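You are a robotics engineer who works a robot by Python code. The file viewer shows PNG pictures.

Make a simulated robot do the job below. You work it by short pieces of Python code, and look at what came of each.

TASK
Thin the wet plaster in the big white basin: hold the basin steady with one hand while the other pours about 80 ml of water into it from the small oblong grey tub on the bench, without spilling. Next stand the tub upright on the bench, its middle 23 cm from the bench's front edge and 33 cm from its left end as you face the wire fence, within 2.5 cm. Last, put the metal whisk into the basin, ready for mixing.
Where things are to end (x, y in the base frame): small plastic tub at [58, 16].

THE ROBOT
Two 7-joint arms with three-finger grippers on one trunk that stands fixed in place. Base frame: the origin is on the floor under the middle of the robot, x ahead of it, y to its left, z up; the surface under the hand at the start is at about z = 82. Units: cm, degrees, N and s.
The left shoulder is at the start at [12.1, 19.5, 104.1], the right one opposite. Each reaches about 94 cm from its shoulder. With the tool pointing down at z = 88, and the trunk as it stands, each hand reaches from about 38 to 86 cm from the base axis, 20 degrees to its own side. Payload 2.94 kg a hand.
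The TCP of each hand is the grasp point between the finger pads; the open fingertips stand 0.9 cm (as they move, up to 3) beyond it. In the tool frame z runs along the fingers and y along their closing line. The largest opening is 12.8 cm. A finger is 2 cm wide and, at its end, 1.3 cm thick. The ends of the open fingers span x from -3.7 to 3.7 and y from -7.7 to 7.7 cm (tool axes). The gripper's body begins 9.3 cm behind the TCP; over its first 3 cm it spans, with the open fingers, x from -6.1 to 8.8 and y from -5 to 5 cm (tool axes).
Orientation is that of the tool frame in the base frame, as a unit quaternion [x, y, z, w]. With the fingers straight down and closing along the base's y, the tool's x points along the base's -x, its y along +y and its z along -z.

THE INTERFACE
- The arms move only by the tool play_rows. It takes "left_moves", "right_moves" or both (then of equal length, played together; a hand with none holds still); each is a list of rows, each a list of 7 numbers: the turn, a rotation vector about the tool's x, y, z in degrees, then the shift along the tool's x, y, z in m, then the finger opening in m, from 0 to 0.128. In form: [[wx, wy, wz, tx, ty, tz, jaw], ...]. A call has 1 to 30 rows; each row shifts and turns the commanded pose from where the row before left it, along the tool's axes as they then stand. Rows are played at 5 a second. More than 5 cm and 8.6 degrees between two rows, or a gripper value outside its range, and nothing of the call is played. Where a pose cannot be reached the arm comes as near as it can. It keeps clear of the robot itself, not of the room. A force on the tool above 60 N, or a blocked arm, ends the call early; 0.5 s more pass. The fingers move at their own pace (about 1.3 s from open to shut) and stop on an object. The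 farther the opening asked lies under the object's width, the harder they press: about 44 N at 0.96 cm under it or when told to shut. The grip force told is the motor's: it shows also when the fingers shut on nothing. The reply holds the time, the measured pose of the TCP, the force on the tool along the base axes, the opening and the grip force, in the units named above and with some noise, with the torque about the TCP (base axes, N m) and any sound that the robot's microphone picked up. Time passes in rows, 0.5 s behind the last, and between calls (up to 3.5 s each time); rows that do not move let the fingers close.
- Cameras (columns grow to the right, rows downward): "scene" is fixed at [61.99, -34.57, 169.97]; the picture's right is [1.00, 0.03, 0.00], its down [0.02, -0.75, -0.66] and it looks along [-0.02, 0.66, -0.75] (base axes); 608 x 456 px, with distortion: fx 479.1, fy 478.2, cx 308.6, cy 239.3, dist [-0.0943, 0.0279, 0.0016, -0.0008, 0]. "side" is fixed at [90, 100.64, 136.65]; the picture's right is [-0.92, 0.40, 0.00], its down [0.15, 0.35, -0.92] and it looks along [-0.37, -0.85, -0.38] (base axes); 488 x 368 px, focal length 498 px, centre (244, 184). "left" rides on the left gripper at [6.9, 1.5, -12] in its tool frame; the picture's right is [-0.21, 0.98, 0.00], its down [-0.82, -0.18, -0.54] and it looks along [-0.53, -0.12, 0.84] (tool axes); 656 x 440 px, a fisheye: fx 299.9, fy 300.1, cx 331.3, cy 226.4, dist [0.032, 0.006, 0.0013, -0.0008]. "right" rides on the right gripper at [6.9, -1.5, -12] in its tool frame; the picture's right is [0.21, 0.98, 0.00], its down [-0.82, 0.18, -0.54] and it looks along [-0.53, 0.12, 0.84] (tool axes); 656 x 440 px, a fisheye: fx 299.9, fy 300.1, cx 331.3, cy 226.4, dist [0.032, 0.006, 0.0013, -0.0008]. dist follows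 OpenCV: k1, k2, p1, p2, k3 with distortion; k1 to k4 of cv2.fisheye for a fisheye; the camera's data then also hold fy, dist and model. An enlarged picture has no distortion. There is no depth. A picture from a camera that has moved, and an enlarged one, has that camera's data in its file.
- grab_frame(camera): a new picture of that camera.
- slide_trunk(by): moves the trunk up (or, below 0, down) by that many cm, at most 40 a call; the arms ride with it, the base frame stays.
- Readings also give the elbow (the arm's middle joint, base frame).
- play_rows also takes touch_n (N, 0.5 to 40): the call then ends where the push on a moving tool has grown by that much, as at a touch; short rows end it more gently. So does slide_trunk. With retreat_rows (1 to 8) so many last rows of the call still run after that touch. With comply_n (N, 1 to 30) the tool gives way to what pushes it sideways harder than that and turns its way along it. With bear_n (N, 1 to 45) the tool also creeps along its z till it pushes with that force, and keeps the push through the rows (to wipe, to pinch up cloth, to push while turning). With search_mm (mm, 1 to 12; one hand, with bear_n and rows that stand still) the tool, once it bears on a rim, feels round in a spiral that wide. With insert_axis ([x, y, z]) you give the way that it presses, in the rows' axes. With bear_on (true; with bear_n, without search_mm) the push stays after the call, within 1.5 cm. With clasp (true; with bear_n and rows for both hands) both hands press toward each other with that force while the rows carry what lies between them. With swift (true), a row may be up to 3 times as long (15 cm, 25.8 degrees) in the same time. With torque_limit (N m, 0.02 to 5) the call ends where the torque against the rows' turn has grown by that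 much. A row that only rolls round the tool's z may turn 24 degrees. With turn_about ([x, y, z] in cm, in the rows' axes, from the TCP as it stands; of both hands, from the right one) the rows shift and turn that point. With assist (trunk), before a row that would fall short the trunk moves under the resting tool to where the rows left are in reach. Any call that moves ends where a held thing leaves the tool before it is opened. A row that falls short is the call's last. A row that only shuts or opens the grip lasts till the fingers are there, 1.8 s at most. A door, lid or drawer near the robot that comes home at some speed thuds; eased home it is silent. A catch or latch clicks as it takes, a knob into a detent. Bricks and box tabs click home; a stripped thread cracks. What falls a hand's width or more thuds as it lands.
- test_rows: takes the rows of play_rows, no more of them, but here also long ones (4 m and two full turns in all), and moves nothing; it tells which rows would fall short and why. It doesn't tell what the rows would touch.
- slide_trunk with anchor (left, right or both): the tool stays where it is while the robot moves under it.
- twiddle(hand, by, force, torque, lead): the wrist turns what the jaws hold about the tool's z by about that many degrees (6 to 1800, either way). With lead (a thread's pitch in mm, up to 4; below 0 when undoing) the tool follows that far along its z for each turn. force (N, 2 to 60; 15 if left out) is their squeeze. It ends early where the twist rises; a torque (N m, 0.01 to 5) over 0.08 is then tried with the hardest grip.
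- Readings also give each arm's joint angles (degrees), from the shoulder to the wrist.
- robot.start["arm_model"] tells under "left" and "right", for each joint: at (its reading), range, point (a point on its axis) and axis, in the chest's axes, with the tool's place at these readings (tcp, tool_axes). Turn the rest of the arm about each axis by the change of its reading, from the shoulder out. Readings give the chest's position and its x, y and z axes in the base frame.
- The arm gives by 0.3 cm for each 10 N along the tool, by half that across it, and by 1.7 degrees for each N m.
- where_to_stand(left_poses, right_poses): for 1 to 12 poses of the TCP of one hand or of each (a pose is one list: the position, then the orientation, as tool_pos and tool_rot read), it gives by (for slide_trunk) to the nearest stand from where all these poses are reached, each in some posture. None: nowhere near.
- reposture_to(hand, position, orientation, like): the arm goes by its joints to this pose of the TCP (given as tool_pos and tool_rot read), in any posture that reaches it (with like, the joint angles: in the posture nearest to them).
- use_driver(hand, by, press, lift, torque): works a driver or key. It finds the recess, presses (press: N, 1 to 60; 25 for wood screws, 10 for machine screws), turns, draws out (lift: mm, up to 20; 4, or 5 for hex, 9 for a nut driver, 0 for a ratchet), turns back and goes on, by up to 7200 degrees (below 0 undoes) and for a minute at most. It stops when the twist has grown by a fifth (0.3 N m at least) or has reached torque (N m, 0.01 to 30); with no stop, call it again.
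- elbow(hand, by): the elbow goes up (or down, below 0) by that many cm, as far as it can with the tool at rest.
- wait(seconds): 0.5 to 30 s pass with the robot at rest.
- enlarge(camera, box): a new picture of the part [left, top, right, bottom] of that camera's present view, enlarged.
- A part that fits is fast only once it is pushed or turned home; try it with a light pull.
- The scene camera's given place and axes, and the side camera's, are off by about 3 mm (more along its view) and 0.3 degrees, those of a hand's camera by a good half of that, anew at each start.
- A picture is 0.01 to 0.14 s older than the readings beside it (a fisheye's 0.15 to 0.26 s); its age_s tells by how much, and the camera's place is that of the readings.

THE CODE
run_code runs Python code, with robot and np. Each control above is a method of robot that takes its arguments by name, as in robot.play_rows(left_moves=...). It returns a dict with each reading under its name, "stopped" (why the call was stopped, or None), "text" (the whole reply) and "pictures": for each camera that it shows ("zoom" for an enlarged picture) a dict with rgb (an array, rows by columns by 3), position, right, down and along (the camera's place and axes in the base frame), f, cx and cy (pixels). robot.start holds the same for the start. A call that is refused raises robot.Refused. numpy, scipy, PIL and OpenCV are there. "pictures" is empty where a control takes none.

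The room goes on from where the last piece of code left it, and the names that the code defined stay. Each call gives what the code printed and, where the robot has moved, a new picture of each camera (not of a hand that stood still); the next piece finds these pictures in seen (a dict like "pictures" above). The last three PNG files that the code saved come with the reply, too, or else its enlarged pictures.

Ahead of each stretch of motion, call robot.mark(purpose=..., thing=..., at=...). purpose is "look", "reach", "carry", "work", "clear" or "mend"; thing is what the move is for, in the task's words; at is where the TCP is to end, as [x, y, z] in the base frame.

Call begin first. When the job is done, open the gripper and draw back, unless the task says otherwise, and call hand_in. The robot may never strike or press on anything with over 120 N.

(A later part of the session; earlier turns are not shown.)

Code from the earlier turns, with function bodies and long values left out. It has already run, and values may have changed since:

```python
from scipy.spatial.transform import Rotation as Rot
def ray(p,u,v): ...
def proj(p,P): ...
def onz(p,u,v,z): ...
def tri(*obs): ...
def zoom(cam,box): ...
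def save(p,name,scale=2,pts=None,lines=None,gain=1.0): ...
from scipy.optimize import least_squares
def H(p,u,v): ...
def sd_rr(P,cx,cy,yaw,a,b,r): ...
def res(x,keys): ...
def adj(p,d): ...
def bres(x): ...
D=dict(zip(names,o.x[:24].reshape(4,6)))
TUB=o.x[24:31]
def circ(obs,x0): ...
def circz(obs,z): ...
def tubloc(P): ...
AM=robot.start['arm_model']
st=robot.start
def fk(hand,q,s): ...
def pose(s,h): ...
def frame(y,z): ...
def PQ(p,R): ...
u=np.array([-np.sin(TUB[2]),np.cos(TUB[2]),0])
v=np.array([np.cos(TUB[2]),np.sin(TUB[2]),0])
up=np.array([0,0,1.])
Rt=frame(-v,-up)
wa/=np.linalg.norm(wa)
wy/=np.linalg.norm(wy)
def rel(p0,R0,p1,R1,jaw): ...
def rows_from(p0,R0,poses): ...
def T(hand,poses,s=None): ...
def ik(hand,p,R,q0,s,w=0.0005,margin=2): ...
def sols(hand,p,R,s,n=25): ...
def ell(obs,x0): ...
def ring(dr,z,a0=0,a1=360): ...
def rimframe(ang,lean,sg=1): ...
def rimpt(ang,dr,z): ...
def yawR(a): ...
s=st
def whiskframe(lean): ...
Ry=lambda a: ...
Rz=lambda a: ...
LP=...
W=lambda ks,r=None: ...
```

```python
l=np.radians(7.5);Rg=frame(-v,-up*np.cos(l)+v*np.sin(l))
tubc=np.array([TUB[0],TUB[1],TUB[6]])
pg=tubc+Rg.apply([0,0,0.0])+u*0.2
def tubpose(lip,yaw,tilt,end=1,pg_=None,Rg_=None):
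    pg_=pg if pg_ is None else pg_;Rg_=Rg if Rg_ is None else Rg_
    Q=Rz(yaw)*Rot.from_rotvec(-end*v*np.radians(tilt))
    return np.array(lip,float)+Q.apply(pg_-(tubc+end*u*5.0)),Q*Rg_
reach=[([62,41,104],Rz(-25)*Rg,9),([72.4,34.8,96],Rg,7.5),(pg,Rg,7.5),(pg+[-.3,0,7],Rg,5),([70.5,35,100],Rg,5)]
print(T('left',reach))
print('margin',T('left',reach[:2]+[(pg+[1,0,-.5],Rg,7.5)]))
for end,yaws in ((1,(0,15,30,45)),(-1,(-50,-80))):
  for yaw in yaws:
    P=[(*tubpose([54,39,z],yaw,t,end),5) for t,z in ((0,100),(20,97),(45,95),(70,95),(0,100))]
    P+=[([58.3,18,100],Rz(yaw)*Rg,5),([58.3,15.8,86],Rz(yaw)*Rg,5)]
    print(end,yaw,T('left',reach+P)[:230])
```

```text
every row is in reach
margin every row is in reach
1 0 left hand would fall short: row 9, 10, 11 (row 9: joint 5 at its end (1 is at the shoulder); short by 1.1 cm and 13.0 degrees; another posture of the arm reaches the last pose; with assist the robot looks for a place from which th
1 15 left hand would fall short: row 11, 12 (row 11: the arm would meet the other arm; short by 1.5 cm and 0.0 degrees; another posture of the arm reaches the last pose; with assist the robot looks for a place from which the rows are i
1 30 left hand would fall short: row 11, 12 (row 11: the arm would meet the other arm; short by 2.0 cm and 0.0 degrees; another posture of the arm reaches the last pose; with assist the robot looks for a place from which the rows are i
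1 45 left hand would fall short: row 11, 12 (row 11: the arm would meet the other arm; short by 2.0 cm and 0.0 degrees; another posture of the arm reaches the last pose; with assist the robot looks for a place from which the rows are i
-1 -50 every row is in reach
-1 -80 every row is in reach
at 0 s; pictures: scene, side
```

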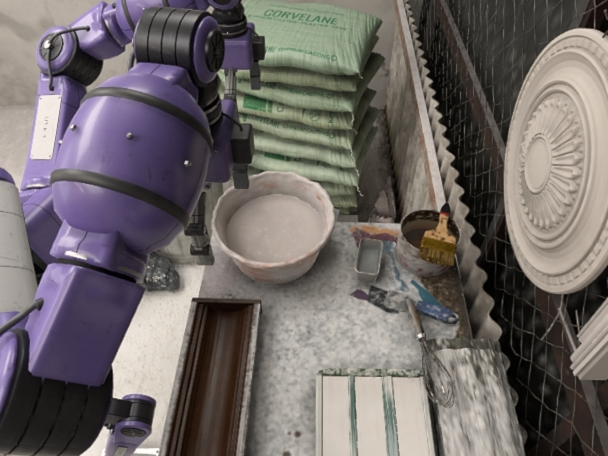

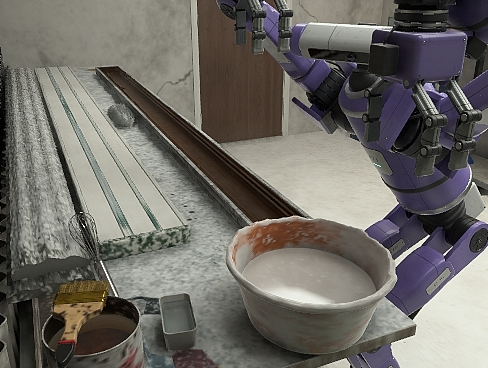

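```python
from scipy.interpolate import PchipInterpolator
CMD={'left':(*pose(st,'left'),12.8),'right':(*pose(st,'right'),12.8)}
def path(hand,wps,n,ease=(1,1),start=None):
    p0,R0,j0=start or CMD[hand]
    Ps=[np.array(p0,float)]+[np.array(w[0],float) for w in wps];Rs=[R0]+[w[1] for w in wps];Js=[j0]+[w[2] for w in wps]
    d=[0]
    for i in range(1,len(Ps)): d.append(d[-1]+max(1e-3,np.hypot(np.linalg.norm(Ps[i]-Ps[i-1]),0.3*np.degrees((Rs[i]*Rs[i-1].inv()).magnitude()))))
    V=np.array([np.r_[P,(R*R0.inv()).as_rotvec(),j] for P,R,j in zip(Ps,Rs,Js)])
    f=PchipInterpolator(np.array(d)/d[-1],V)
    t=(np.arange(n)+.5)/n;sp=np.ones(n)
    if ease[0]: sp*=np.sin(np.minimum(t/.3,1)*np.pi/2)
    if ease[1]: sp*=np.sin(np.minimum((1-t)/.3,1)*np.pi/2)
    S=np.cumsum(sp)/sp.sum()
    return [(x[:3],Rot.from_rotvec(x[3:6])*R0,float(np.clip(x[6],0,12.8))) for x in f(np.minimum(S,1))]
def play(hand,poses,**kw):
    global s
    p0,R0,_=CMD[hand];rows=rows_from(p0,R0,poses)
    s=robot.play_rows(**{hand+'_moves':rows},**kw)
    CMD[hand]=(np.array(poses[-1][0],float),poses[-1][1],poses[-1][2])
    p,R=pose(s,hand)
    print(s['text']);print('err',(p-CMD[hand][0]).round(2),np.degrees((R*CMD[hand][1].inv()).as_rotvec()).round(2))
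    if s['stopped']: CMD[hand]=(p,R,poses[-1][2])
    return s
def test(hand,poses):
    p0,R0,_=CMD[hand];rows=np.array(rows_from(p0,R0,poses))
    return robot.test_rows(**{hand+'_moves':rows.tolist()})['text'],np.linalg.norm(rows[:,:3],axis=1).max().round(2),(np.linalg.norm(rows[:,3:6],axis=1).max()*100).round(2)
P=path('left',[([64,39,105.5],Rz(-15)*Rg,8.5),([72.6,34.7,95],Rg,7.6)],20)
t=test('left',P);print(t)
assert 'every' in t[0]
robot.mark(purpose='reach',thing='small oblong grey tub',at=[73.4,34.6,86.1])
play('left',P)
```

```text
('every row is in reach', np.float64(7.02), np.float64(2.72))
clock: 4.3
left_tool_pos: [72.76, 34.65, 95.28]
left_tool_rot: [-0.644, 0.762, -0.051, 0.042]
left_contact_force: [-0.5, 0.5, -0.1]
left_ft_torque: [0.03, 0.05, -0.04]
left_finger_gap: 7.56
left_gripper_force: 0.0
left_joint angles: [-25.9, 145.9, 52.6, 59.5, 125.8, -76.7, 91.4]
left_elbow: [36.21, 39.09, 120.66]
right_tool_pos: [48.04, 8.54, 124.6]
right_tool_rot: [-0.001, 1.0, -0.001, 0.001]
right_contact_force: [-0.6, -0.1, 0.0]
right_ft_torque: [-0.04, 0.05, 0.01]
right_finger_gap: 12.81
right_gripper_force: 0.1
right_joint angles: [168.2, 40.7, -75.5, 70.9, -51.8, 115.2, -102.6]
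right_elbow: [39.38, -19.69, 132.52]
left joints allow a turn about the tool's z of: [260.0, -80.0]
trunk travel left (down, up): [-25.5, 29.2]
chest position: [8.17, -0.03, 105.51]
chest axes: [[0.8012, 0.0001, -0.5984], [0.0, 1.0, 0.0002], [0.5984, -0.0001, 0.8012]]
err [ 0.16 -0.05  0.28] [-0.11 -0.06 -0.05]
at 4 s; pictures: scene, left, side
```

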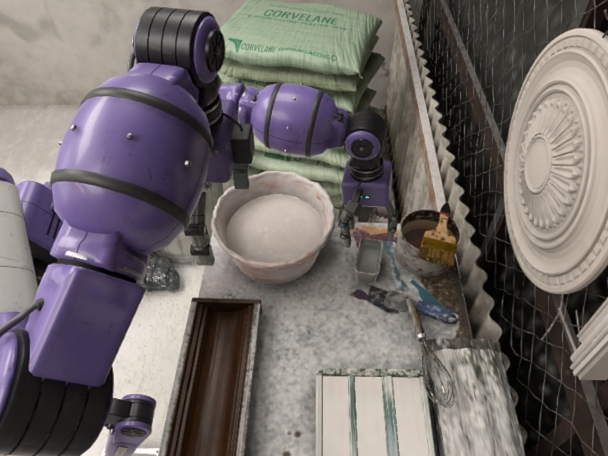

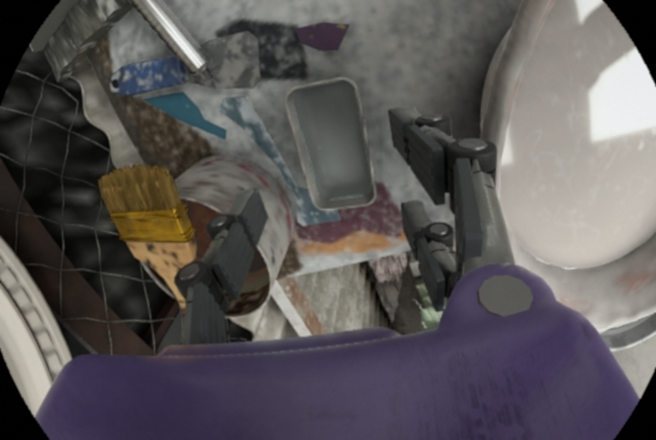

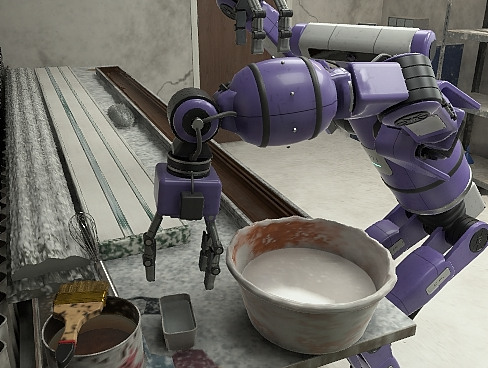

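```python
def rr(a,b,r,z,c=None,uu=None,vv=None,ww=up):
    c=tubc if c is None else c;uu=u if uu is None else uu;vv=v if vv is None else vv
    pts=[]
    for k,(sx,sy) in enumerate([(1,1),(-1,1),(-1,-1),(1,-1)]):
        for t in np.radians(np.linspace(0,90,7)+90*k): pts.append((sx*(a-r)+r*np.cos(t),sy*(b-r)+r*np.sin(t)))
    pts.append(pts[0]);return np.array([c+x*vv+y*uu+z*ww for x,y in pts])
z=zoom('left',[265,65,405,220]);save(z,'a.png',2,gain=1.5,lines=[rr(2.6,5.05,1.09,0),rr(2.34,4.84,.9,-1.14)]);zl1=z
g=adj(zoom('side',[130,200,260,360]),D['side']);g2=adj(zoom('scene',[315,190,425,290]),D['scene'])
p,R=pose(s,'left')
def pads(p,R,gap,ext): return [p+R.apply([[x-1,y,0],[x-1,y,ext],[x+1,y,ext],[x+1,y,0]]) for x,y in((0,-gap/2),(2.7,gap/2),(-2.7,gap/2))]
save(g,'b.png',2,gain=1.4,lines=pads(p,R,7.56,2.4));save(g2,'c.png',2,lines=pads(p,R,7.56,2.4))
r=robot.grab_frame(camera='left');print(r['text'],r.keys())
```

```text
taken dict_keys(['stopped', 'text', 'taken', 'pictures'])
at 4 s; pictures: a.png, b.png, c.png
```

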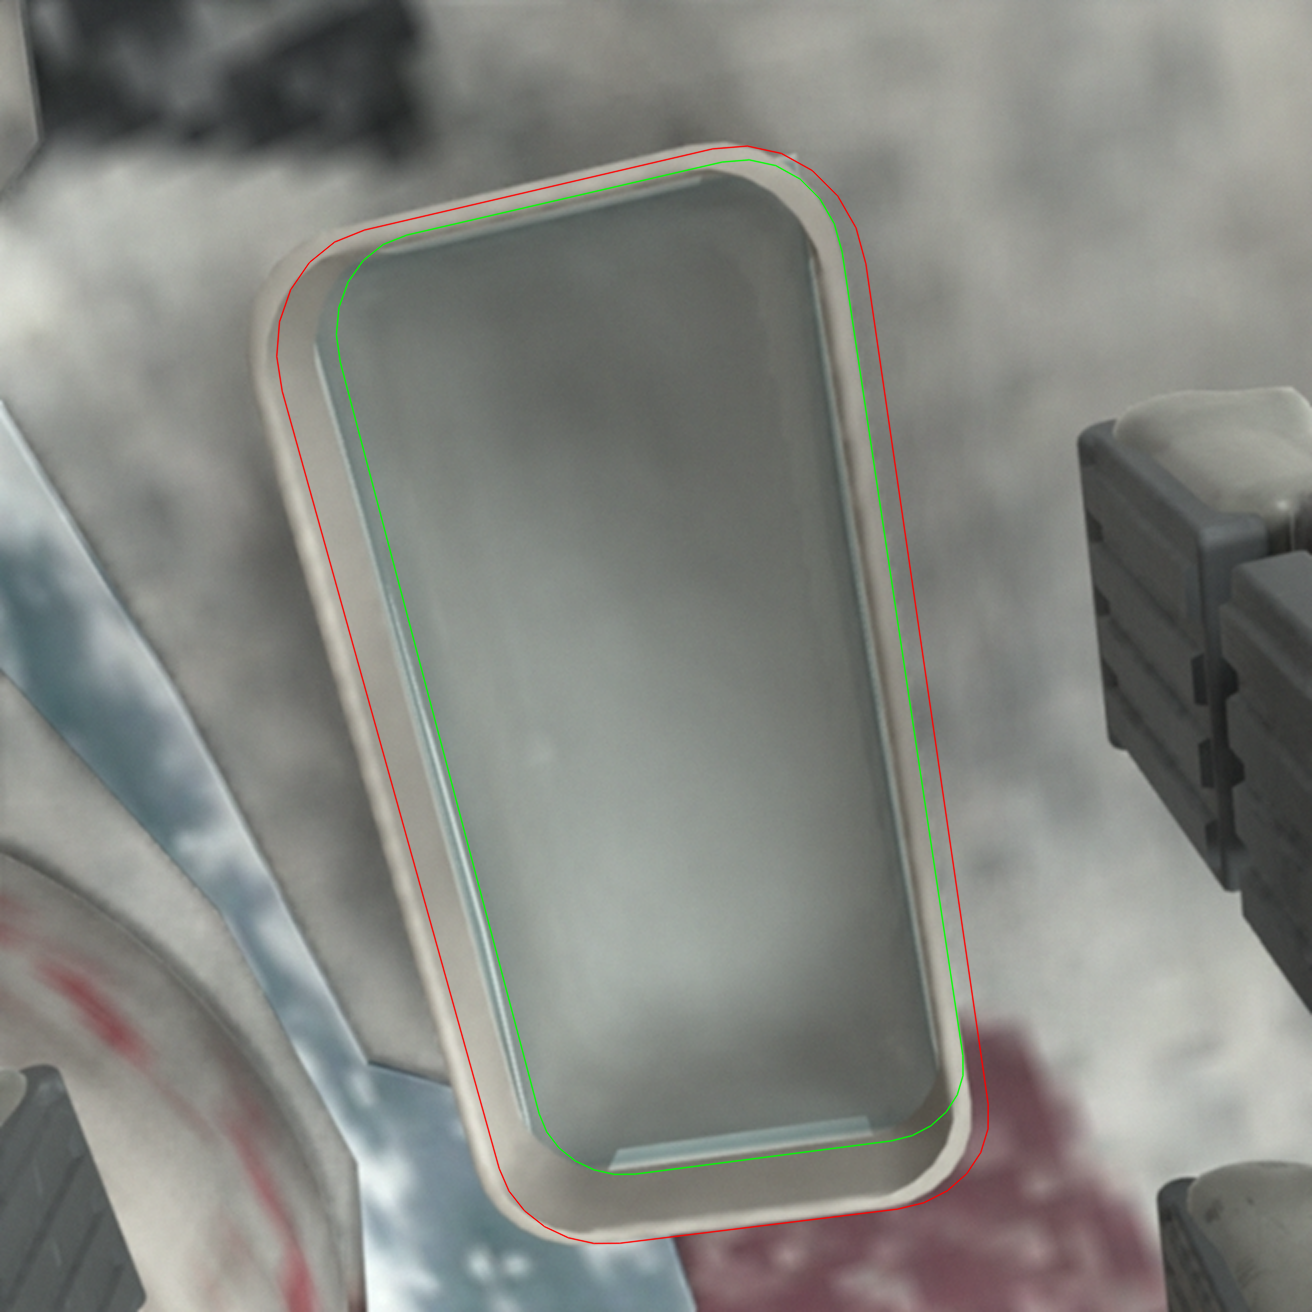

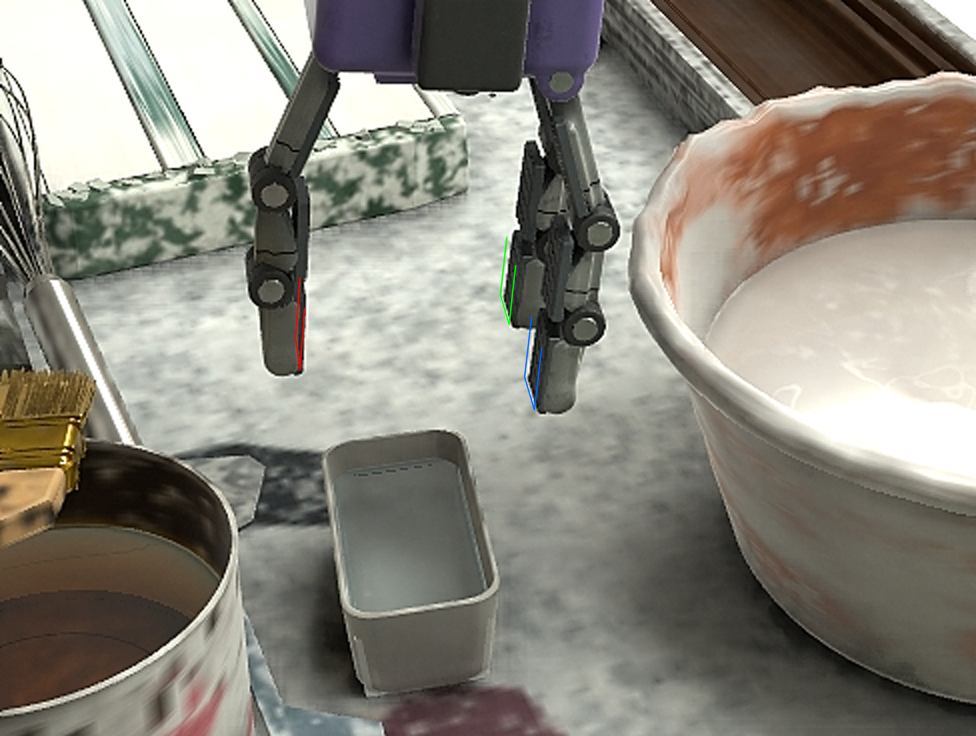

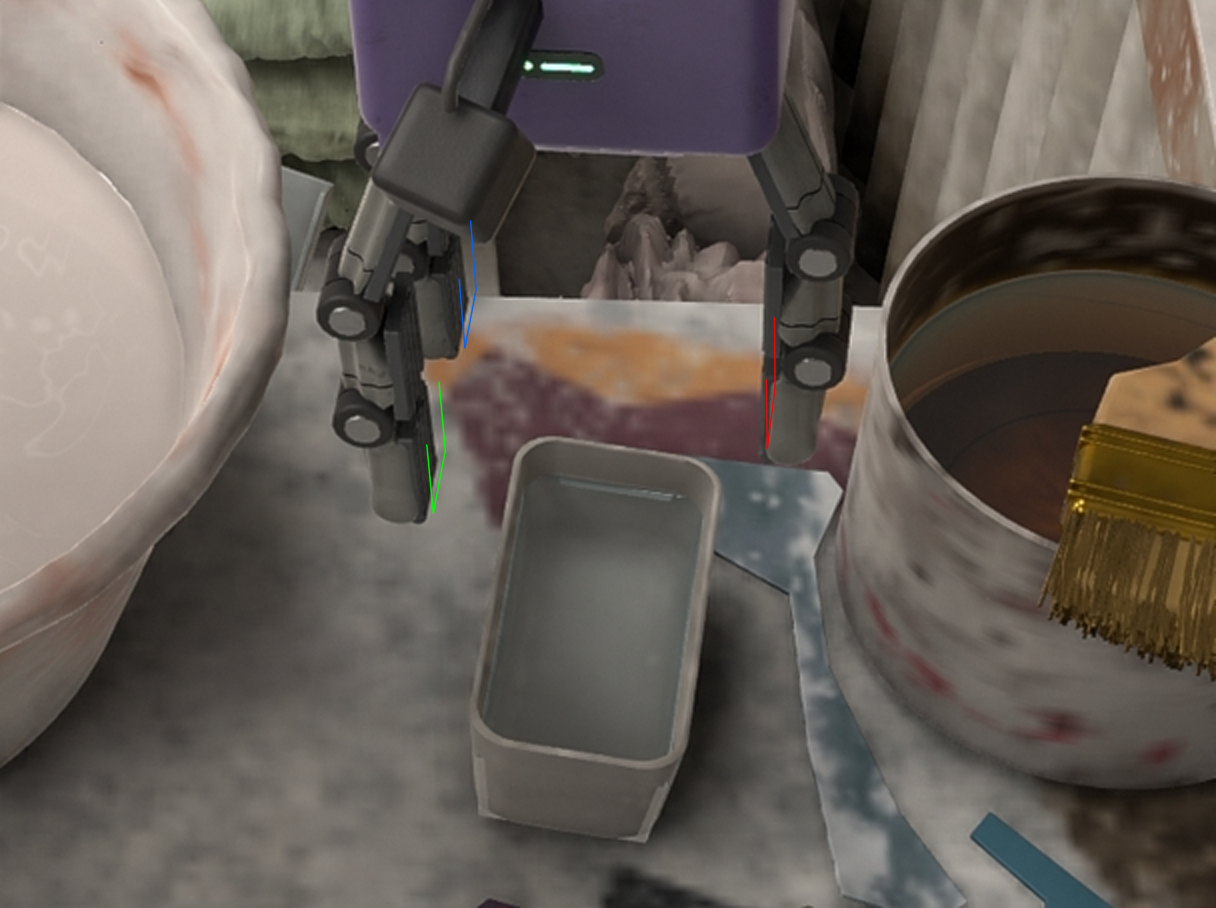

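```python
OFF=np.array([0.18,0,0]);tubc=np.array([TUB[0],TUB[1],TUB[6]])+OFF
pg=tubc+u*0.1+Rg.apply([0,0,-0.15])
P=path('left',[(pg,Rg,7.0)],9)
t=test('left',P);print(pg,t)
assert 'every' in t[0]
robot.mark(purpose='reach',thing='small oblong grey tub',at=pg.round(1).tolist())
play('left',P+[P[-1]]*3)
g=adj(zoom('side',[130,250,240,360]),D['side']);g2=adj(zoom('scene',[320,215,420,295]),D['scene'])
save(g,'b.png',2,gain=1.5);save(g2,'c.png',2,gain=1.2)
```

```text
[73.59066053 34.51101355 86.0910294 ] ('every row is in reach', np.float64(0.0), np.float64(1.26))
clock: 6.8
left_tool_pos: [73.48, 34.39, 86.32]
left_tool_rot: [-0.644, 0.762, -0.05, 0.042]
left_contact_force: [-0.2, 0.1, 0.0]
left_mean force: [0.1, -0.12, -0.24]
left_ft_torque: [-0.01, 0.0, 0.0]
left_finger_gap: 7.17
left_gripper_force: 0.0
left_joint angles: [-36.4, 146.8, 55.6, 60.7, 124.0, -67.9, 92.3]
left_elbow: [37.58, 39.22, 116.64]
right_tool_pos: [48.02, 8.55, 124.6]
right_tool_rot: [-0.001, 1.0, -0.001, 0.001]
right_contact_force: [0.9, -1.1, -0.2]
right_mean force: [0.49, 0.07, -0.26]
right_ft_torque: [0.02, 0.0, 0.0]
right_finger_gap: 12.81
right_gripper_force: 0.1
right_joint angles: [168.2, 40.7, -75.5, 70.9, -51.8, 115.1, -102.6]
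right_elbow: [39.38, -19.69, 132.52]
left joints allow a turn about the tool's z of: [270.0, -80.0]
trunk travel left (down, up): [-25.5, 29.2]
chest position: [8.15, -0.01, 105.55]
chest axes: [[0.8015, 0.0, -0.598], [0.0, 1.0, 0.0], [0.598, 0.0, 0.8015]]
err [-0.11 -0.12  0.23] [-0.02  0.01 -0.04]
at 7 s; pictures: scene, left, side, b.png, c.png
```

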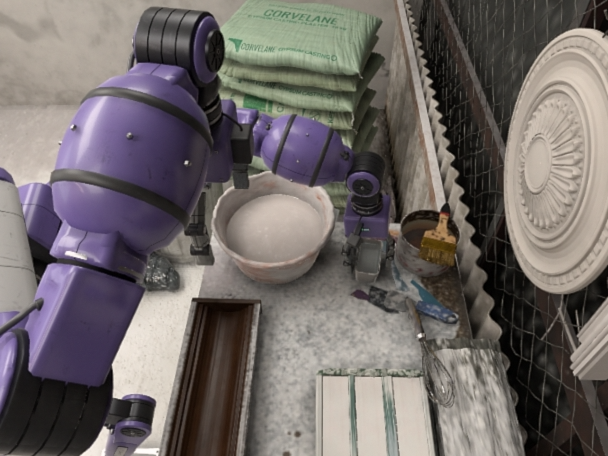

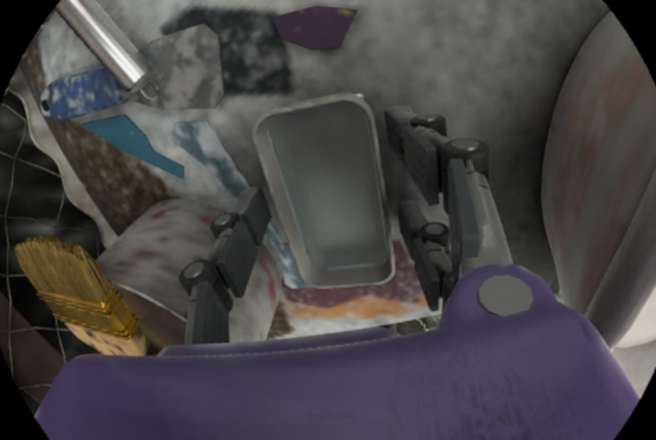

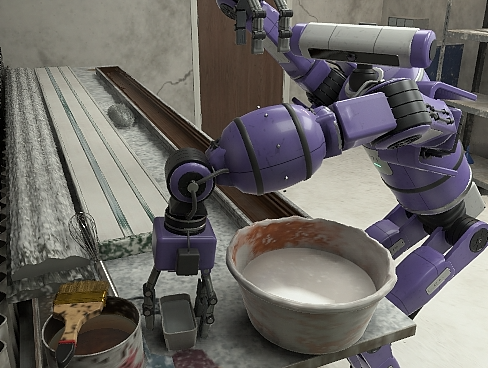

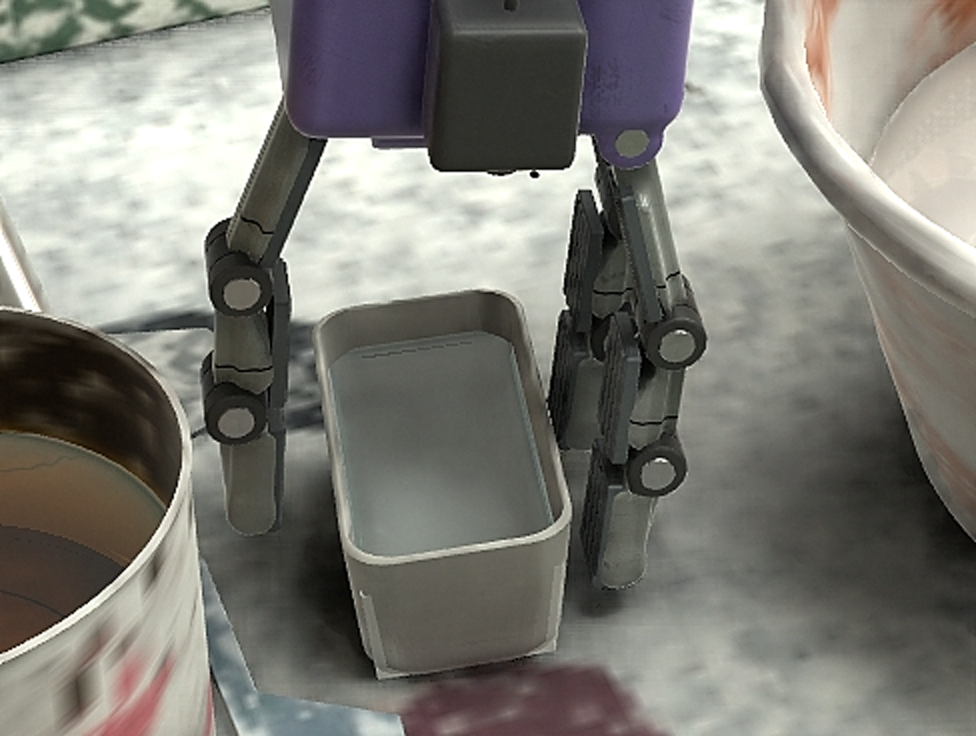

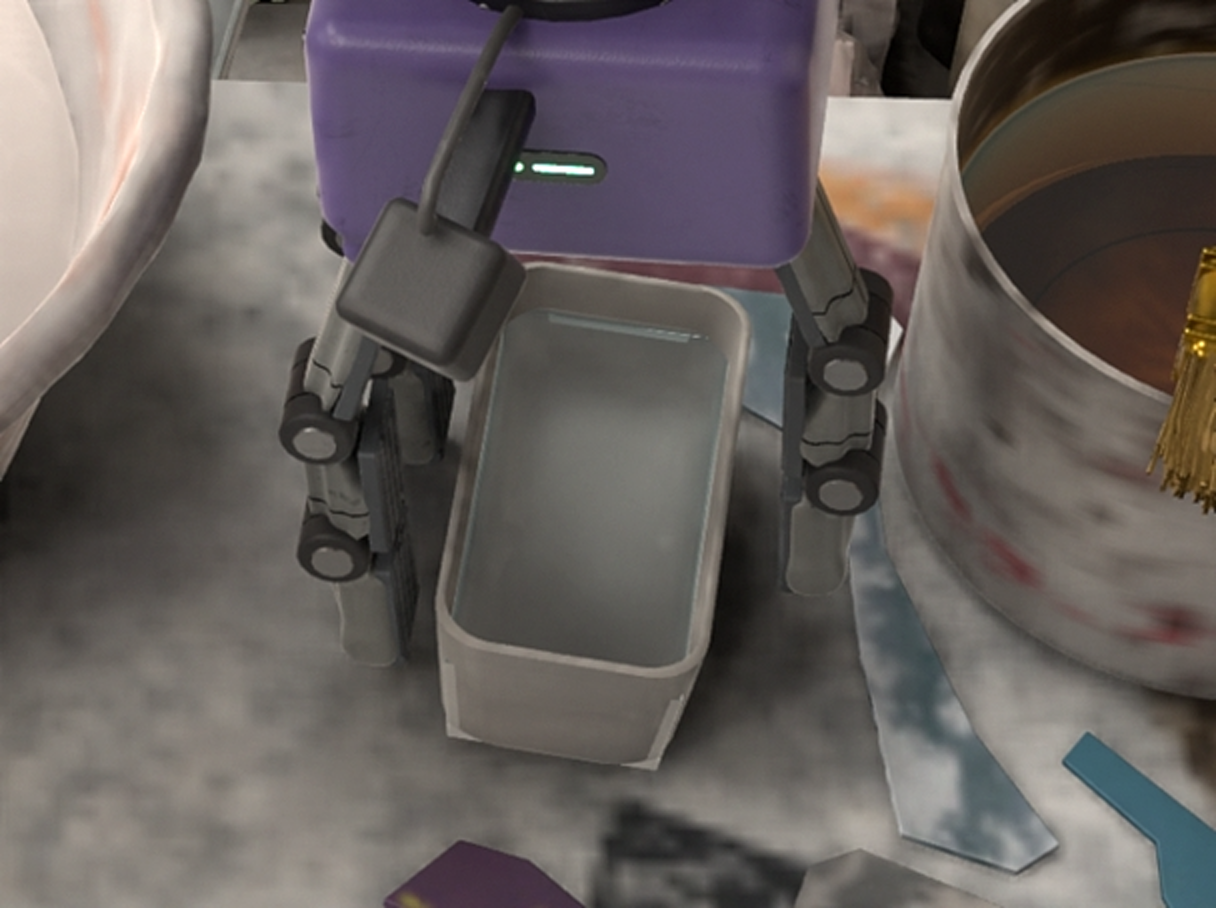

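```python
p,R,_=CMD['left']
play('left',[(p,R,5.9),(p,R,4.95),(p,R,4.95)])
g=adj(zoom('side',[130,250,240,360]),D['side']);z=zoom('left',[225,70,435,315])
save(g,'b.png',2,gain=1.5);save(z,'c.png',2,gain=1.6,lines=[rr(2.6,5.05,1.09,0)])
for ang,lean in ((255,25),(255,28),(255,30),(250,28),(260,28)):
    o,R=rimframe(ang,lean,1);p=rimpt(ang,-.8,94)+OFF
    print(ang,lean,test('right',path('right',[(p-R.apply([0,0,7]),R,5.5)],16)+[(p,R,5)]))
```

```text
clock: 8.2
left_tool_pos: [73.47, 34.39, 86.33]
left_tool_rot: [-0.644, 0.762, -0.05, 0.042]
left_contact_force: [0.1, 0.7, 0.5]
left_mean force: [0.11, -0.2, 0.0]
left_ft_torque: [-0.02, 0.0, 0.0]
left_finger_gap: 5.34
left_gripper_force: 16.5
left_joint angles: [-36.4, 146.8, 55.6, 60.6, 124.0, -67.9, 92.2]
left_elbow: [37.58, 39.22, 116.64]
right_tool_pos: [48.01, 8.56, 124.6]
right_tool_rot: [-0.001, 1.0, -0.001, 0.001]
right_contact_force: [0.4, 0.9, 0.4]
right_mean force: [0.02, 0.14, -0.12]
right_ft_torque: [0.01, 0.05, -0.02]
right_finger_gap: 12.81
right_gripper_force: 0.0
right_joint angles: [168.2, 40.7, -75.5, 70.9, -51.8, 115.1, -102.6]
right_elbow: [39.38, -19.69, 132.52]
left joints allow a turn about the tool's z of: [270.0, -80.0]
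trunk travel left (down, up): [-25.5, 29.2]
chest position: [8.15, -0.01, 105.55]
chest axes: [[0.8015, 0.0, -0.598], [0.0, 1.0, 0.0], [0.598, 0.0, 0.8015]]
err [-0.12 -0.12  0.24] [-0.02  0.01 -0.04]
255 25 ("right hand would fall short: row 17 (row 17: the arm would meet the robot's body; short by 0.4 cm and 0.0 degrees; another posture of the arm reaches the last pose; with assist the robot looks for a place from which the rows are in reach)", np.float64(2.33), np.float64(7.0))
255 28 ('every row is in reach', np.float64(2.54), np.float64(7.0))
255 30 ('every row is in reach', np.float64(2.68), np.float64(7.0))
250 28 ('every row is in reach', np.float64(2.75), np.float64(7.0))
260 28 ('every row is in reach', np.float64(2.38), np.float64(7.0))
at 8 s; pictures: scene, left, side, b.png, c.png
```

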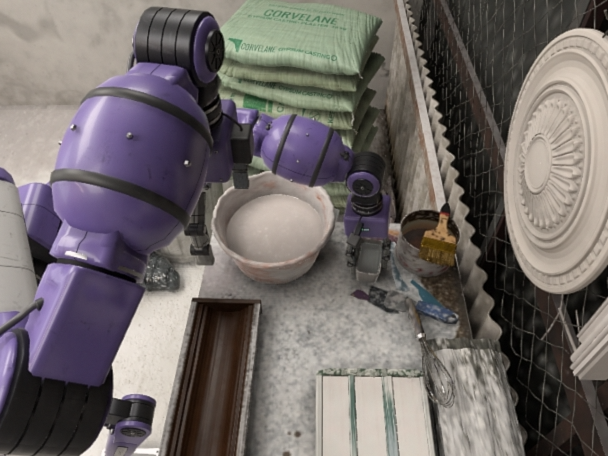

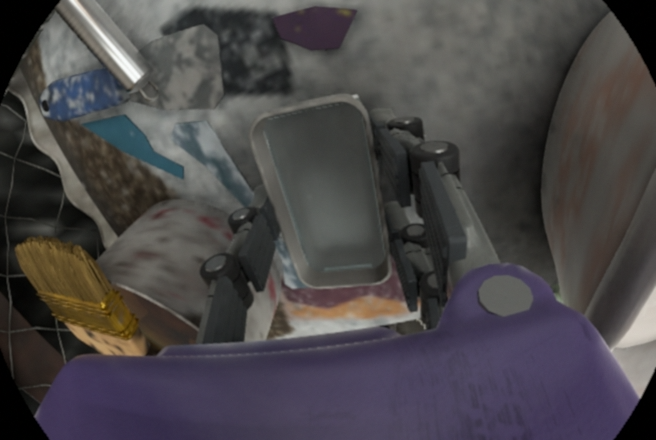

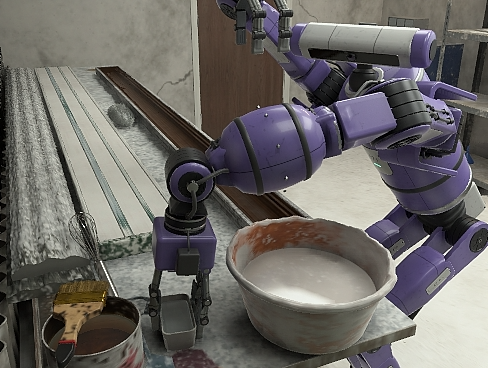

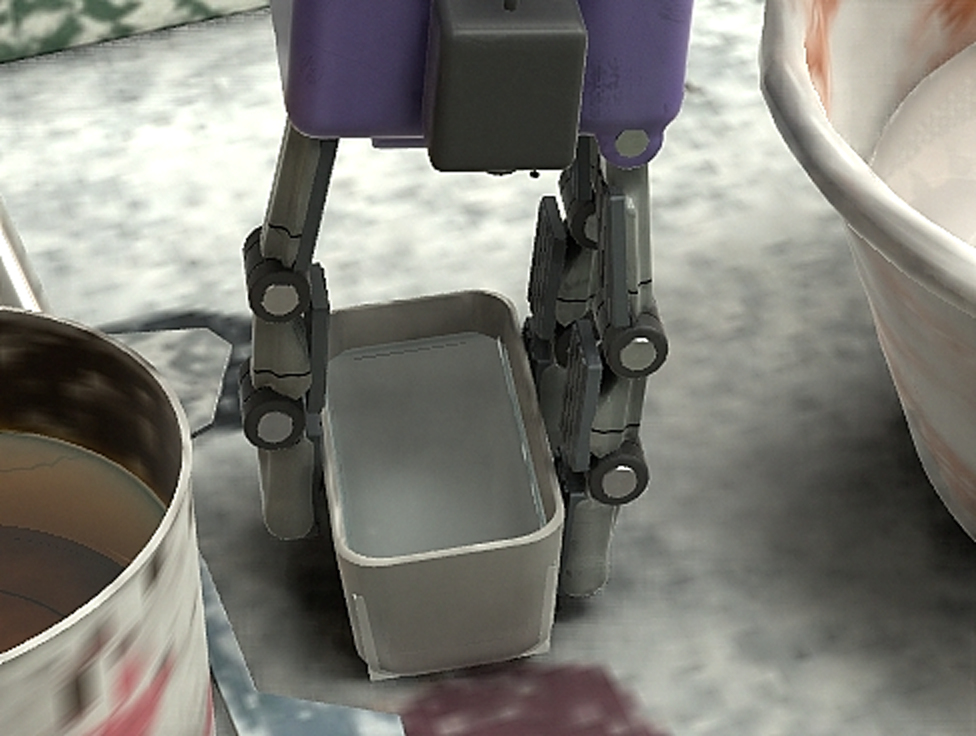

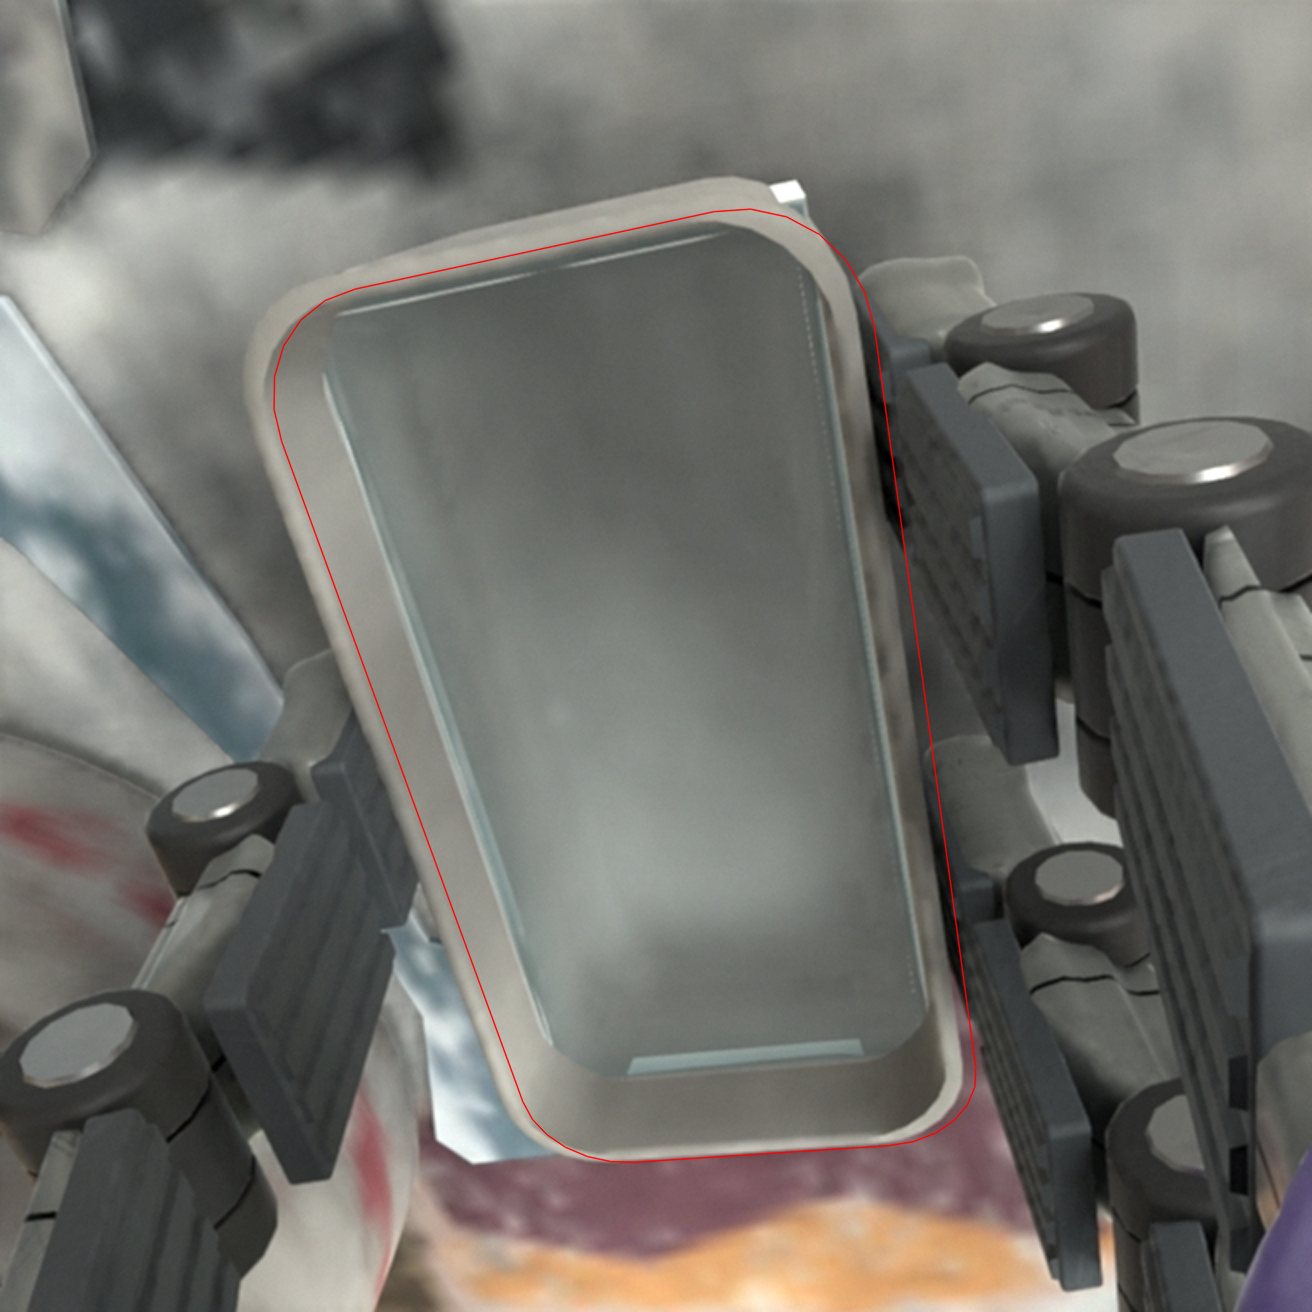

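```python
sG=s; pgm,Rgm=pose(s,'left'); tubc=tubc+v*0.13
oB,RB=rimframe(253.5,29,1);pB=rimpt(255,-.9,93.75)+OFF-RB.apply([0,0,0.8])
P=path('right',[(pB-RB.apply([0,0,8]),RB,5.5),(pB,RB,4.5)],21)
t=test('right',P);print(pB,t)
assert 'every' in t[0]
robot.mark(purpose='reach',thing='big white basin',at=pB.round(1).tolist())
play('right',P)
g=adj(zoom('side',[220,170,380,290]),D['side']);z=zoom('right',[200,90,480,330]);g2=adj(zoom('scene',[200,200,340,305]),D['scene'])
save(g,'b.png',2,gain=1.4);save(z,'c.png',2);save(g2,'a.png',2)
```

```text
[48.32102123 25.29569376 94.44969577] ('every row is in reach', np.float64(3.72), np.float64(2.14))
clock: 11.8
left_tool_pos: [73.46, 34.37, 86.33]
left_tool_rot: [-0.644, 0.762, -0.05, 0.042]
left_contact_force: [-0.3, -0.5, -0.2]
left_ft_torque: [-0.08, 0.08, -0.01]
left_finger_gap: 5.34
left_gripper_force: 16.0
left_joint angles: [-36.3, 146.8, 55.6, 60.7, 124.0, -67.9, 92.3]
left_elbow: [37.58, 39.22, 116.64]
right_tool_pos: [47.35, 20.38, 104.01]
right_tool_rot: [0.139, 0.959, 0.247, 0.034]
right_contact_force: [-0.3, 0.6, -0.9]
right_ft_torque: [-0.02, -0.03, -0.02]
right_finger_gap: 5.25
right_gripper_force: 0.1
right_joint angles: [161.1, 47.0, -91.6, 109.5, -65.7, 53.6, -68.7]
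right_elbow: [42.34, -24.07, 128.42]
right joints allow a turn about the tool's z of: [240.0, 0.0]
trunk travel left (down, up): [-25.5, 29.2]
chest position: [8.15, -0.01, 105.53]
chest axes: [[0.8014, 0.0, -0.5981], [0.0, 1.0, 0.0], [0.5981, 0.0, 0.8014]]
stops so far: 1
stopped in row 16 (right hand): the arm was blocked (arm near the robot's body); the commanded pose is now the measured one
err [-0.97 -4.92  9.56] [-0.08  0.23  0.06]
at 12 s; pictures: scene, right, side, b.png, c.png, a.png
```

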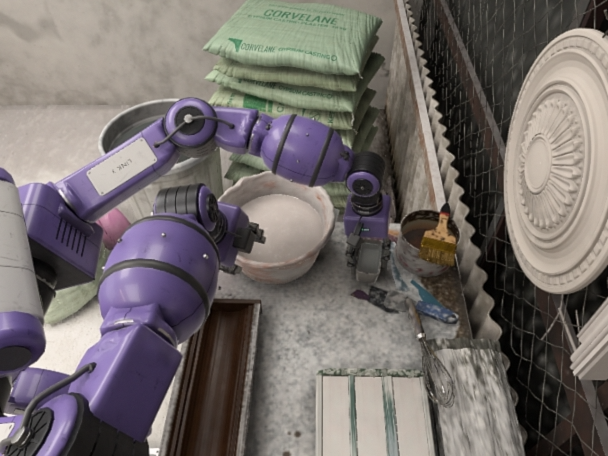

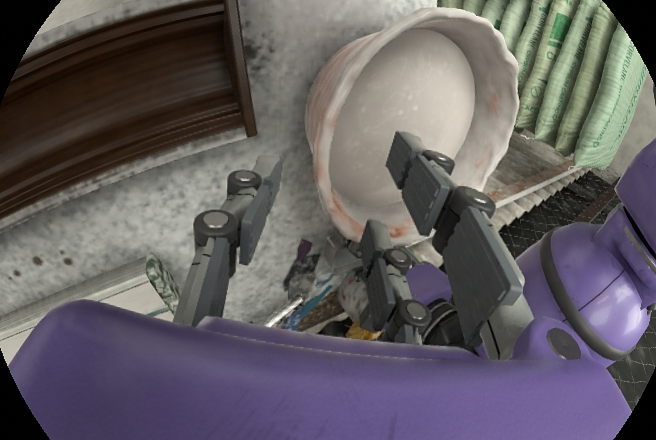

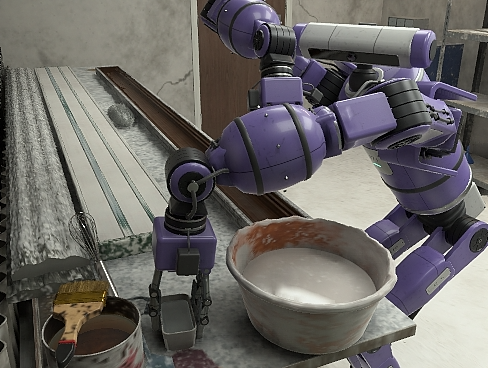

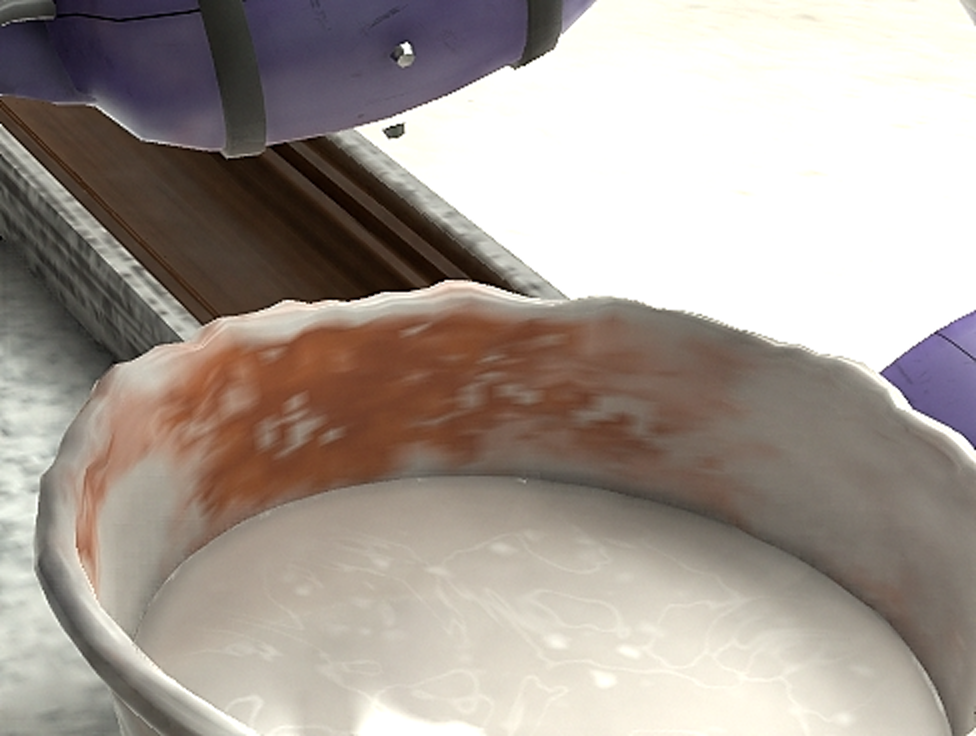

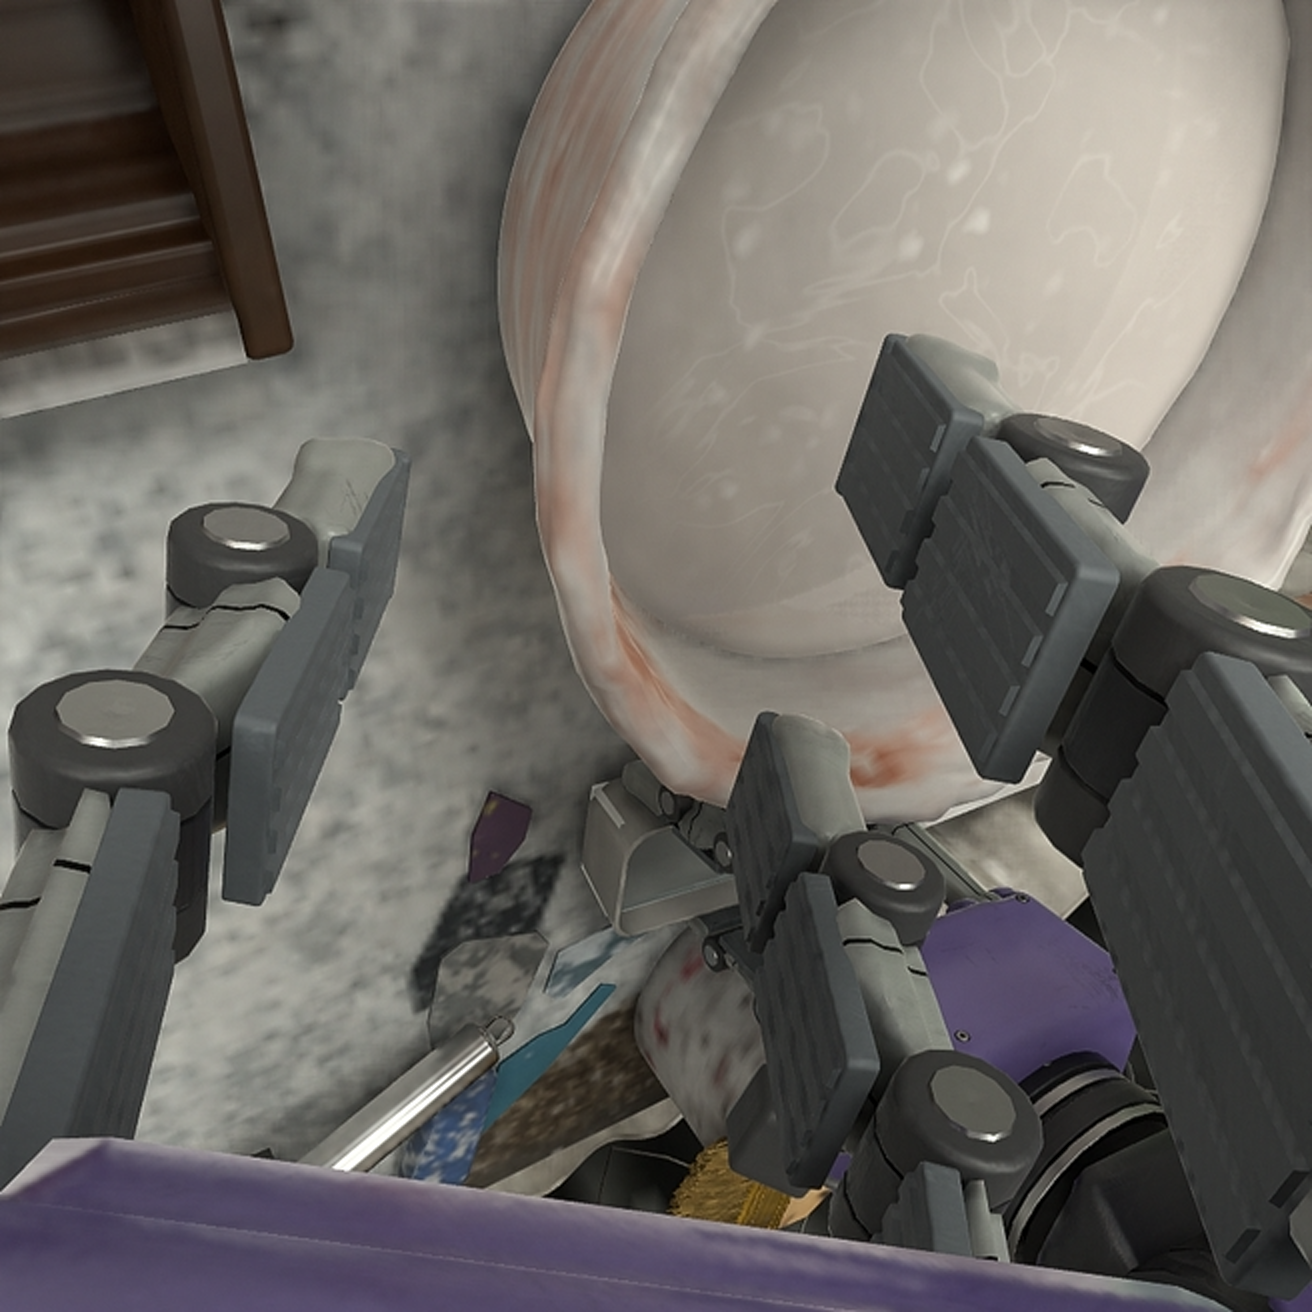

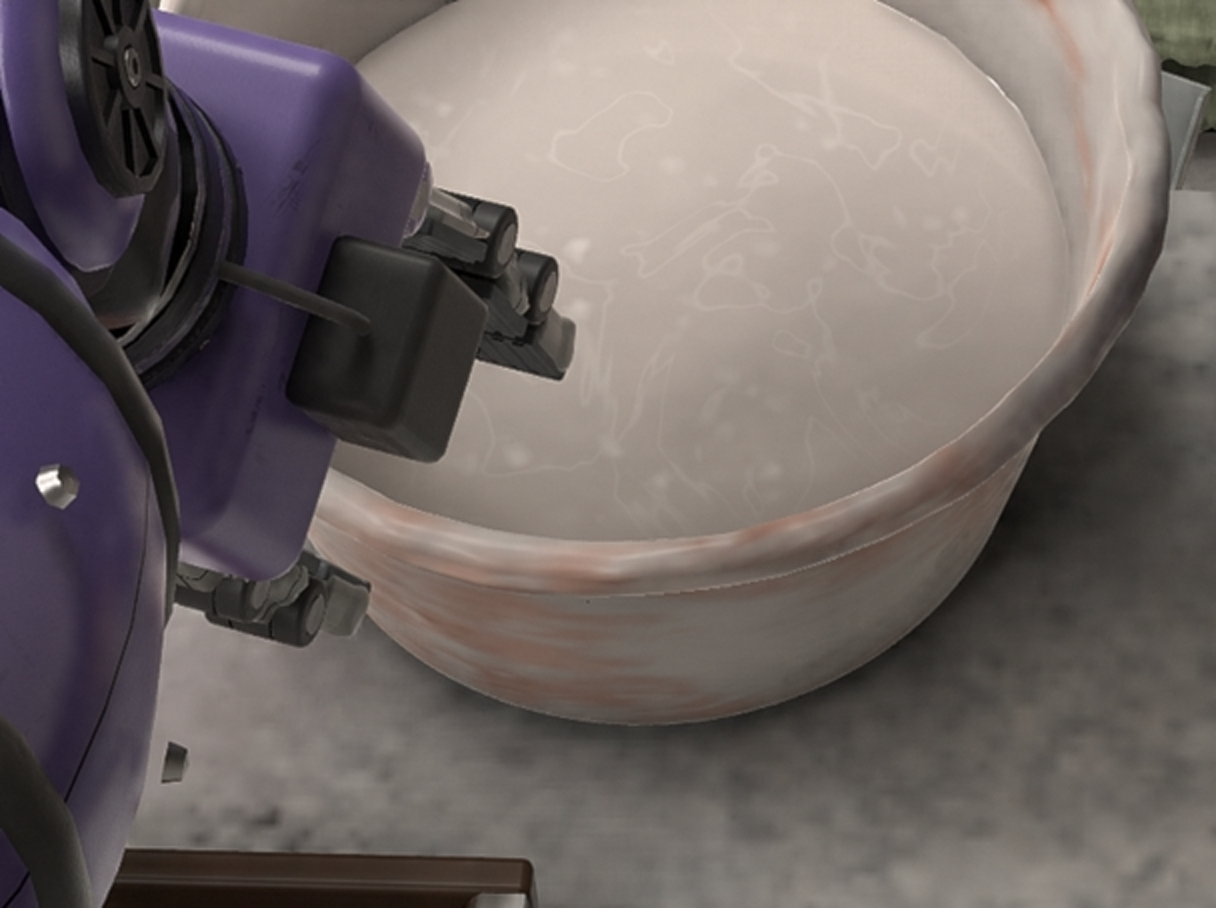

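```python
print(test('right',path('right',[(pB,RB,4.5)],12)))
def ik_fix(hand,p,R,q0,s,j,val):
    rg=np.array(AM[hand]['range']);Rm=R.as_matrix()
    def f(q):
        pp,RR_,_=fk(hand,q,s)
        return np.r_[pp-p,Rot.from_matrix(RR_@Rm.T).as_rotvec()*30,q[j]-val]
    o=least_squares(f,np.clip(q0,rg[:,0]+.1,rg[:,1]-.1),bounds=(rg[:,0],rg[:,1]))
    return o.x,np.linalg.norm(o.fun)
for lean in (20,29,40):
  o_,R_=rimframe(253.5,lean,1)
  for val in (160,165,169):
    q,e=ik_fix('right',pB,R_,s['right_joint angles'],s,0,val);print(lean,q.round(),round(e,2),fk('right',q,s)[2][3].round())
p,R=pose(s,'right')
q,e=ik_fix('right',p,R,s['right_joint angles'],s,0,169);print(q.round(),e,fk('right',q,s)[2][3].round(1))
```

```text
('every row is in reach', np.float64(0.03), np.float64(1.15))
20 [ 160.   32. -101.   99.  -64.   51.  -70.] 0.0 [ 43. -15. 127.]
20 [ 165.   31. -107.   99.  -58.   46.  -74.] 0.0 [ 42. -14. 129.]
20 [ 169.   29. -112.   99.  -52.   42.  -78.] 0.0 [ 40. -13. 131.]
29 [ 160.   36. -103.  107.  -73.   40.  -63.] 0.0 [ 43. -17. 127.]
29 [ 165.   35. -109.  107.  -67.   35.  -66.] 0.0 [ 42. -16. 129.]
29 [ 169.   33. -113.  107.  -61.   31.  -70.] 0.0 [ 40. -15. 131.]
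40 [ 160.   40. -106.  115.  -92.   27.  -47.] 0.0 [ 43. -20. 127.]
40 [ 165.   38. -112.  114.  -89.   22.  -47.] 0.0 [ 42. -19. 129.]
40 [ 169.   37. -117.  114.  -86.   17.  -48.] 0.0 [ 40. -17. 131.]
[ 169.   46. -101.  109.  -58.   47.  -74.] 4.1796486832059166e-14 [ 39.4 -23.3 131.7]
at 12 s; pictures: scene, side
```

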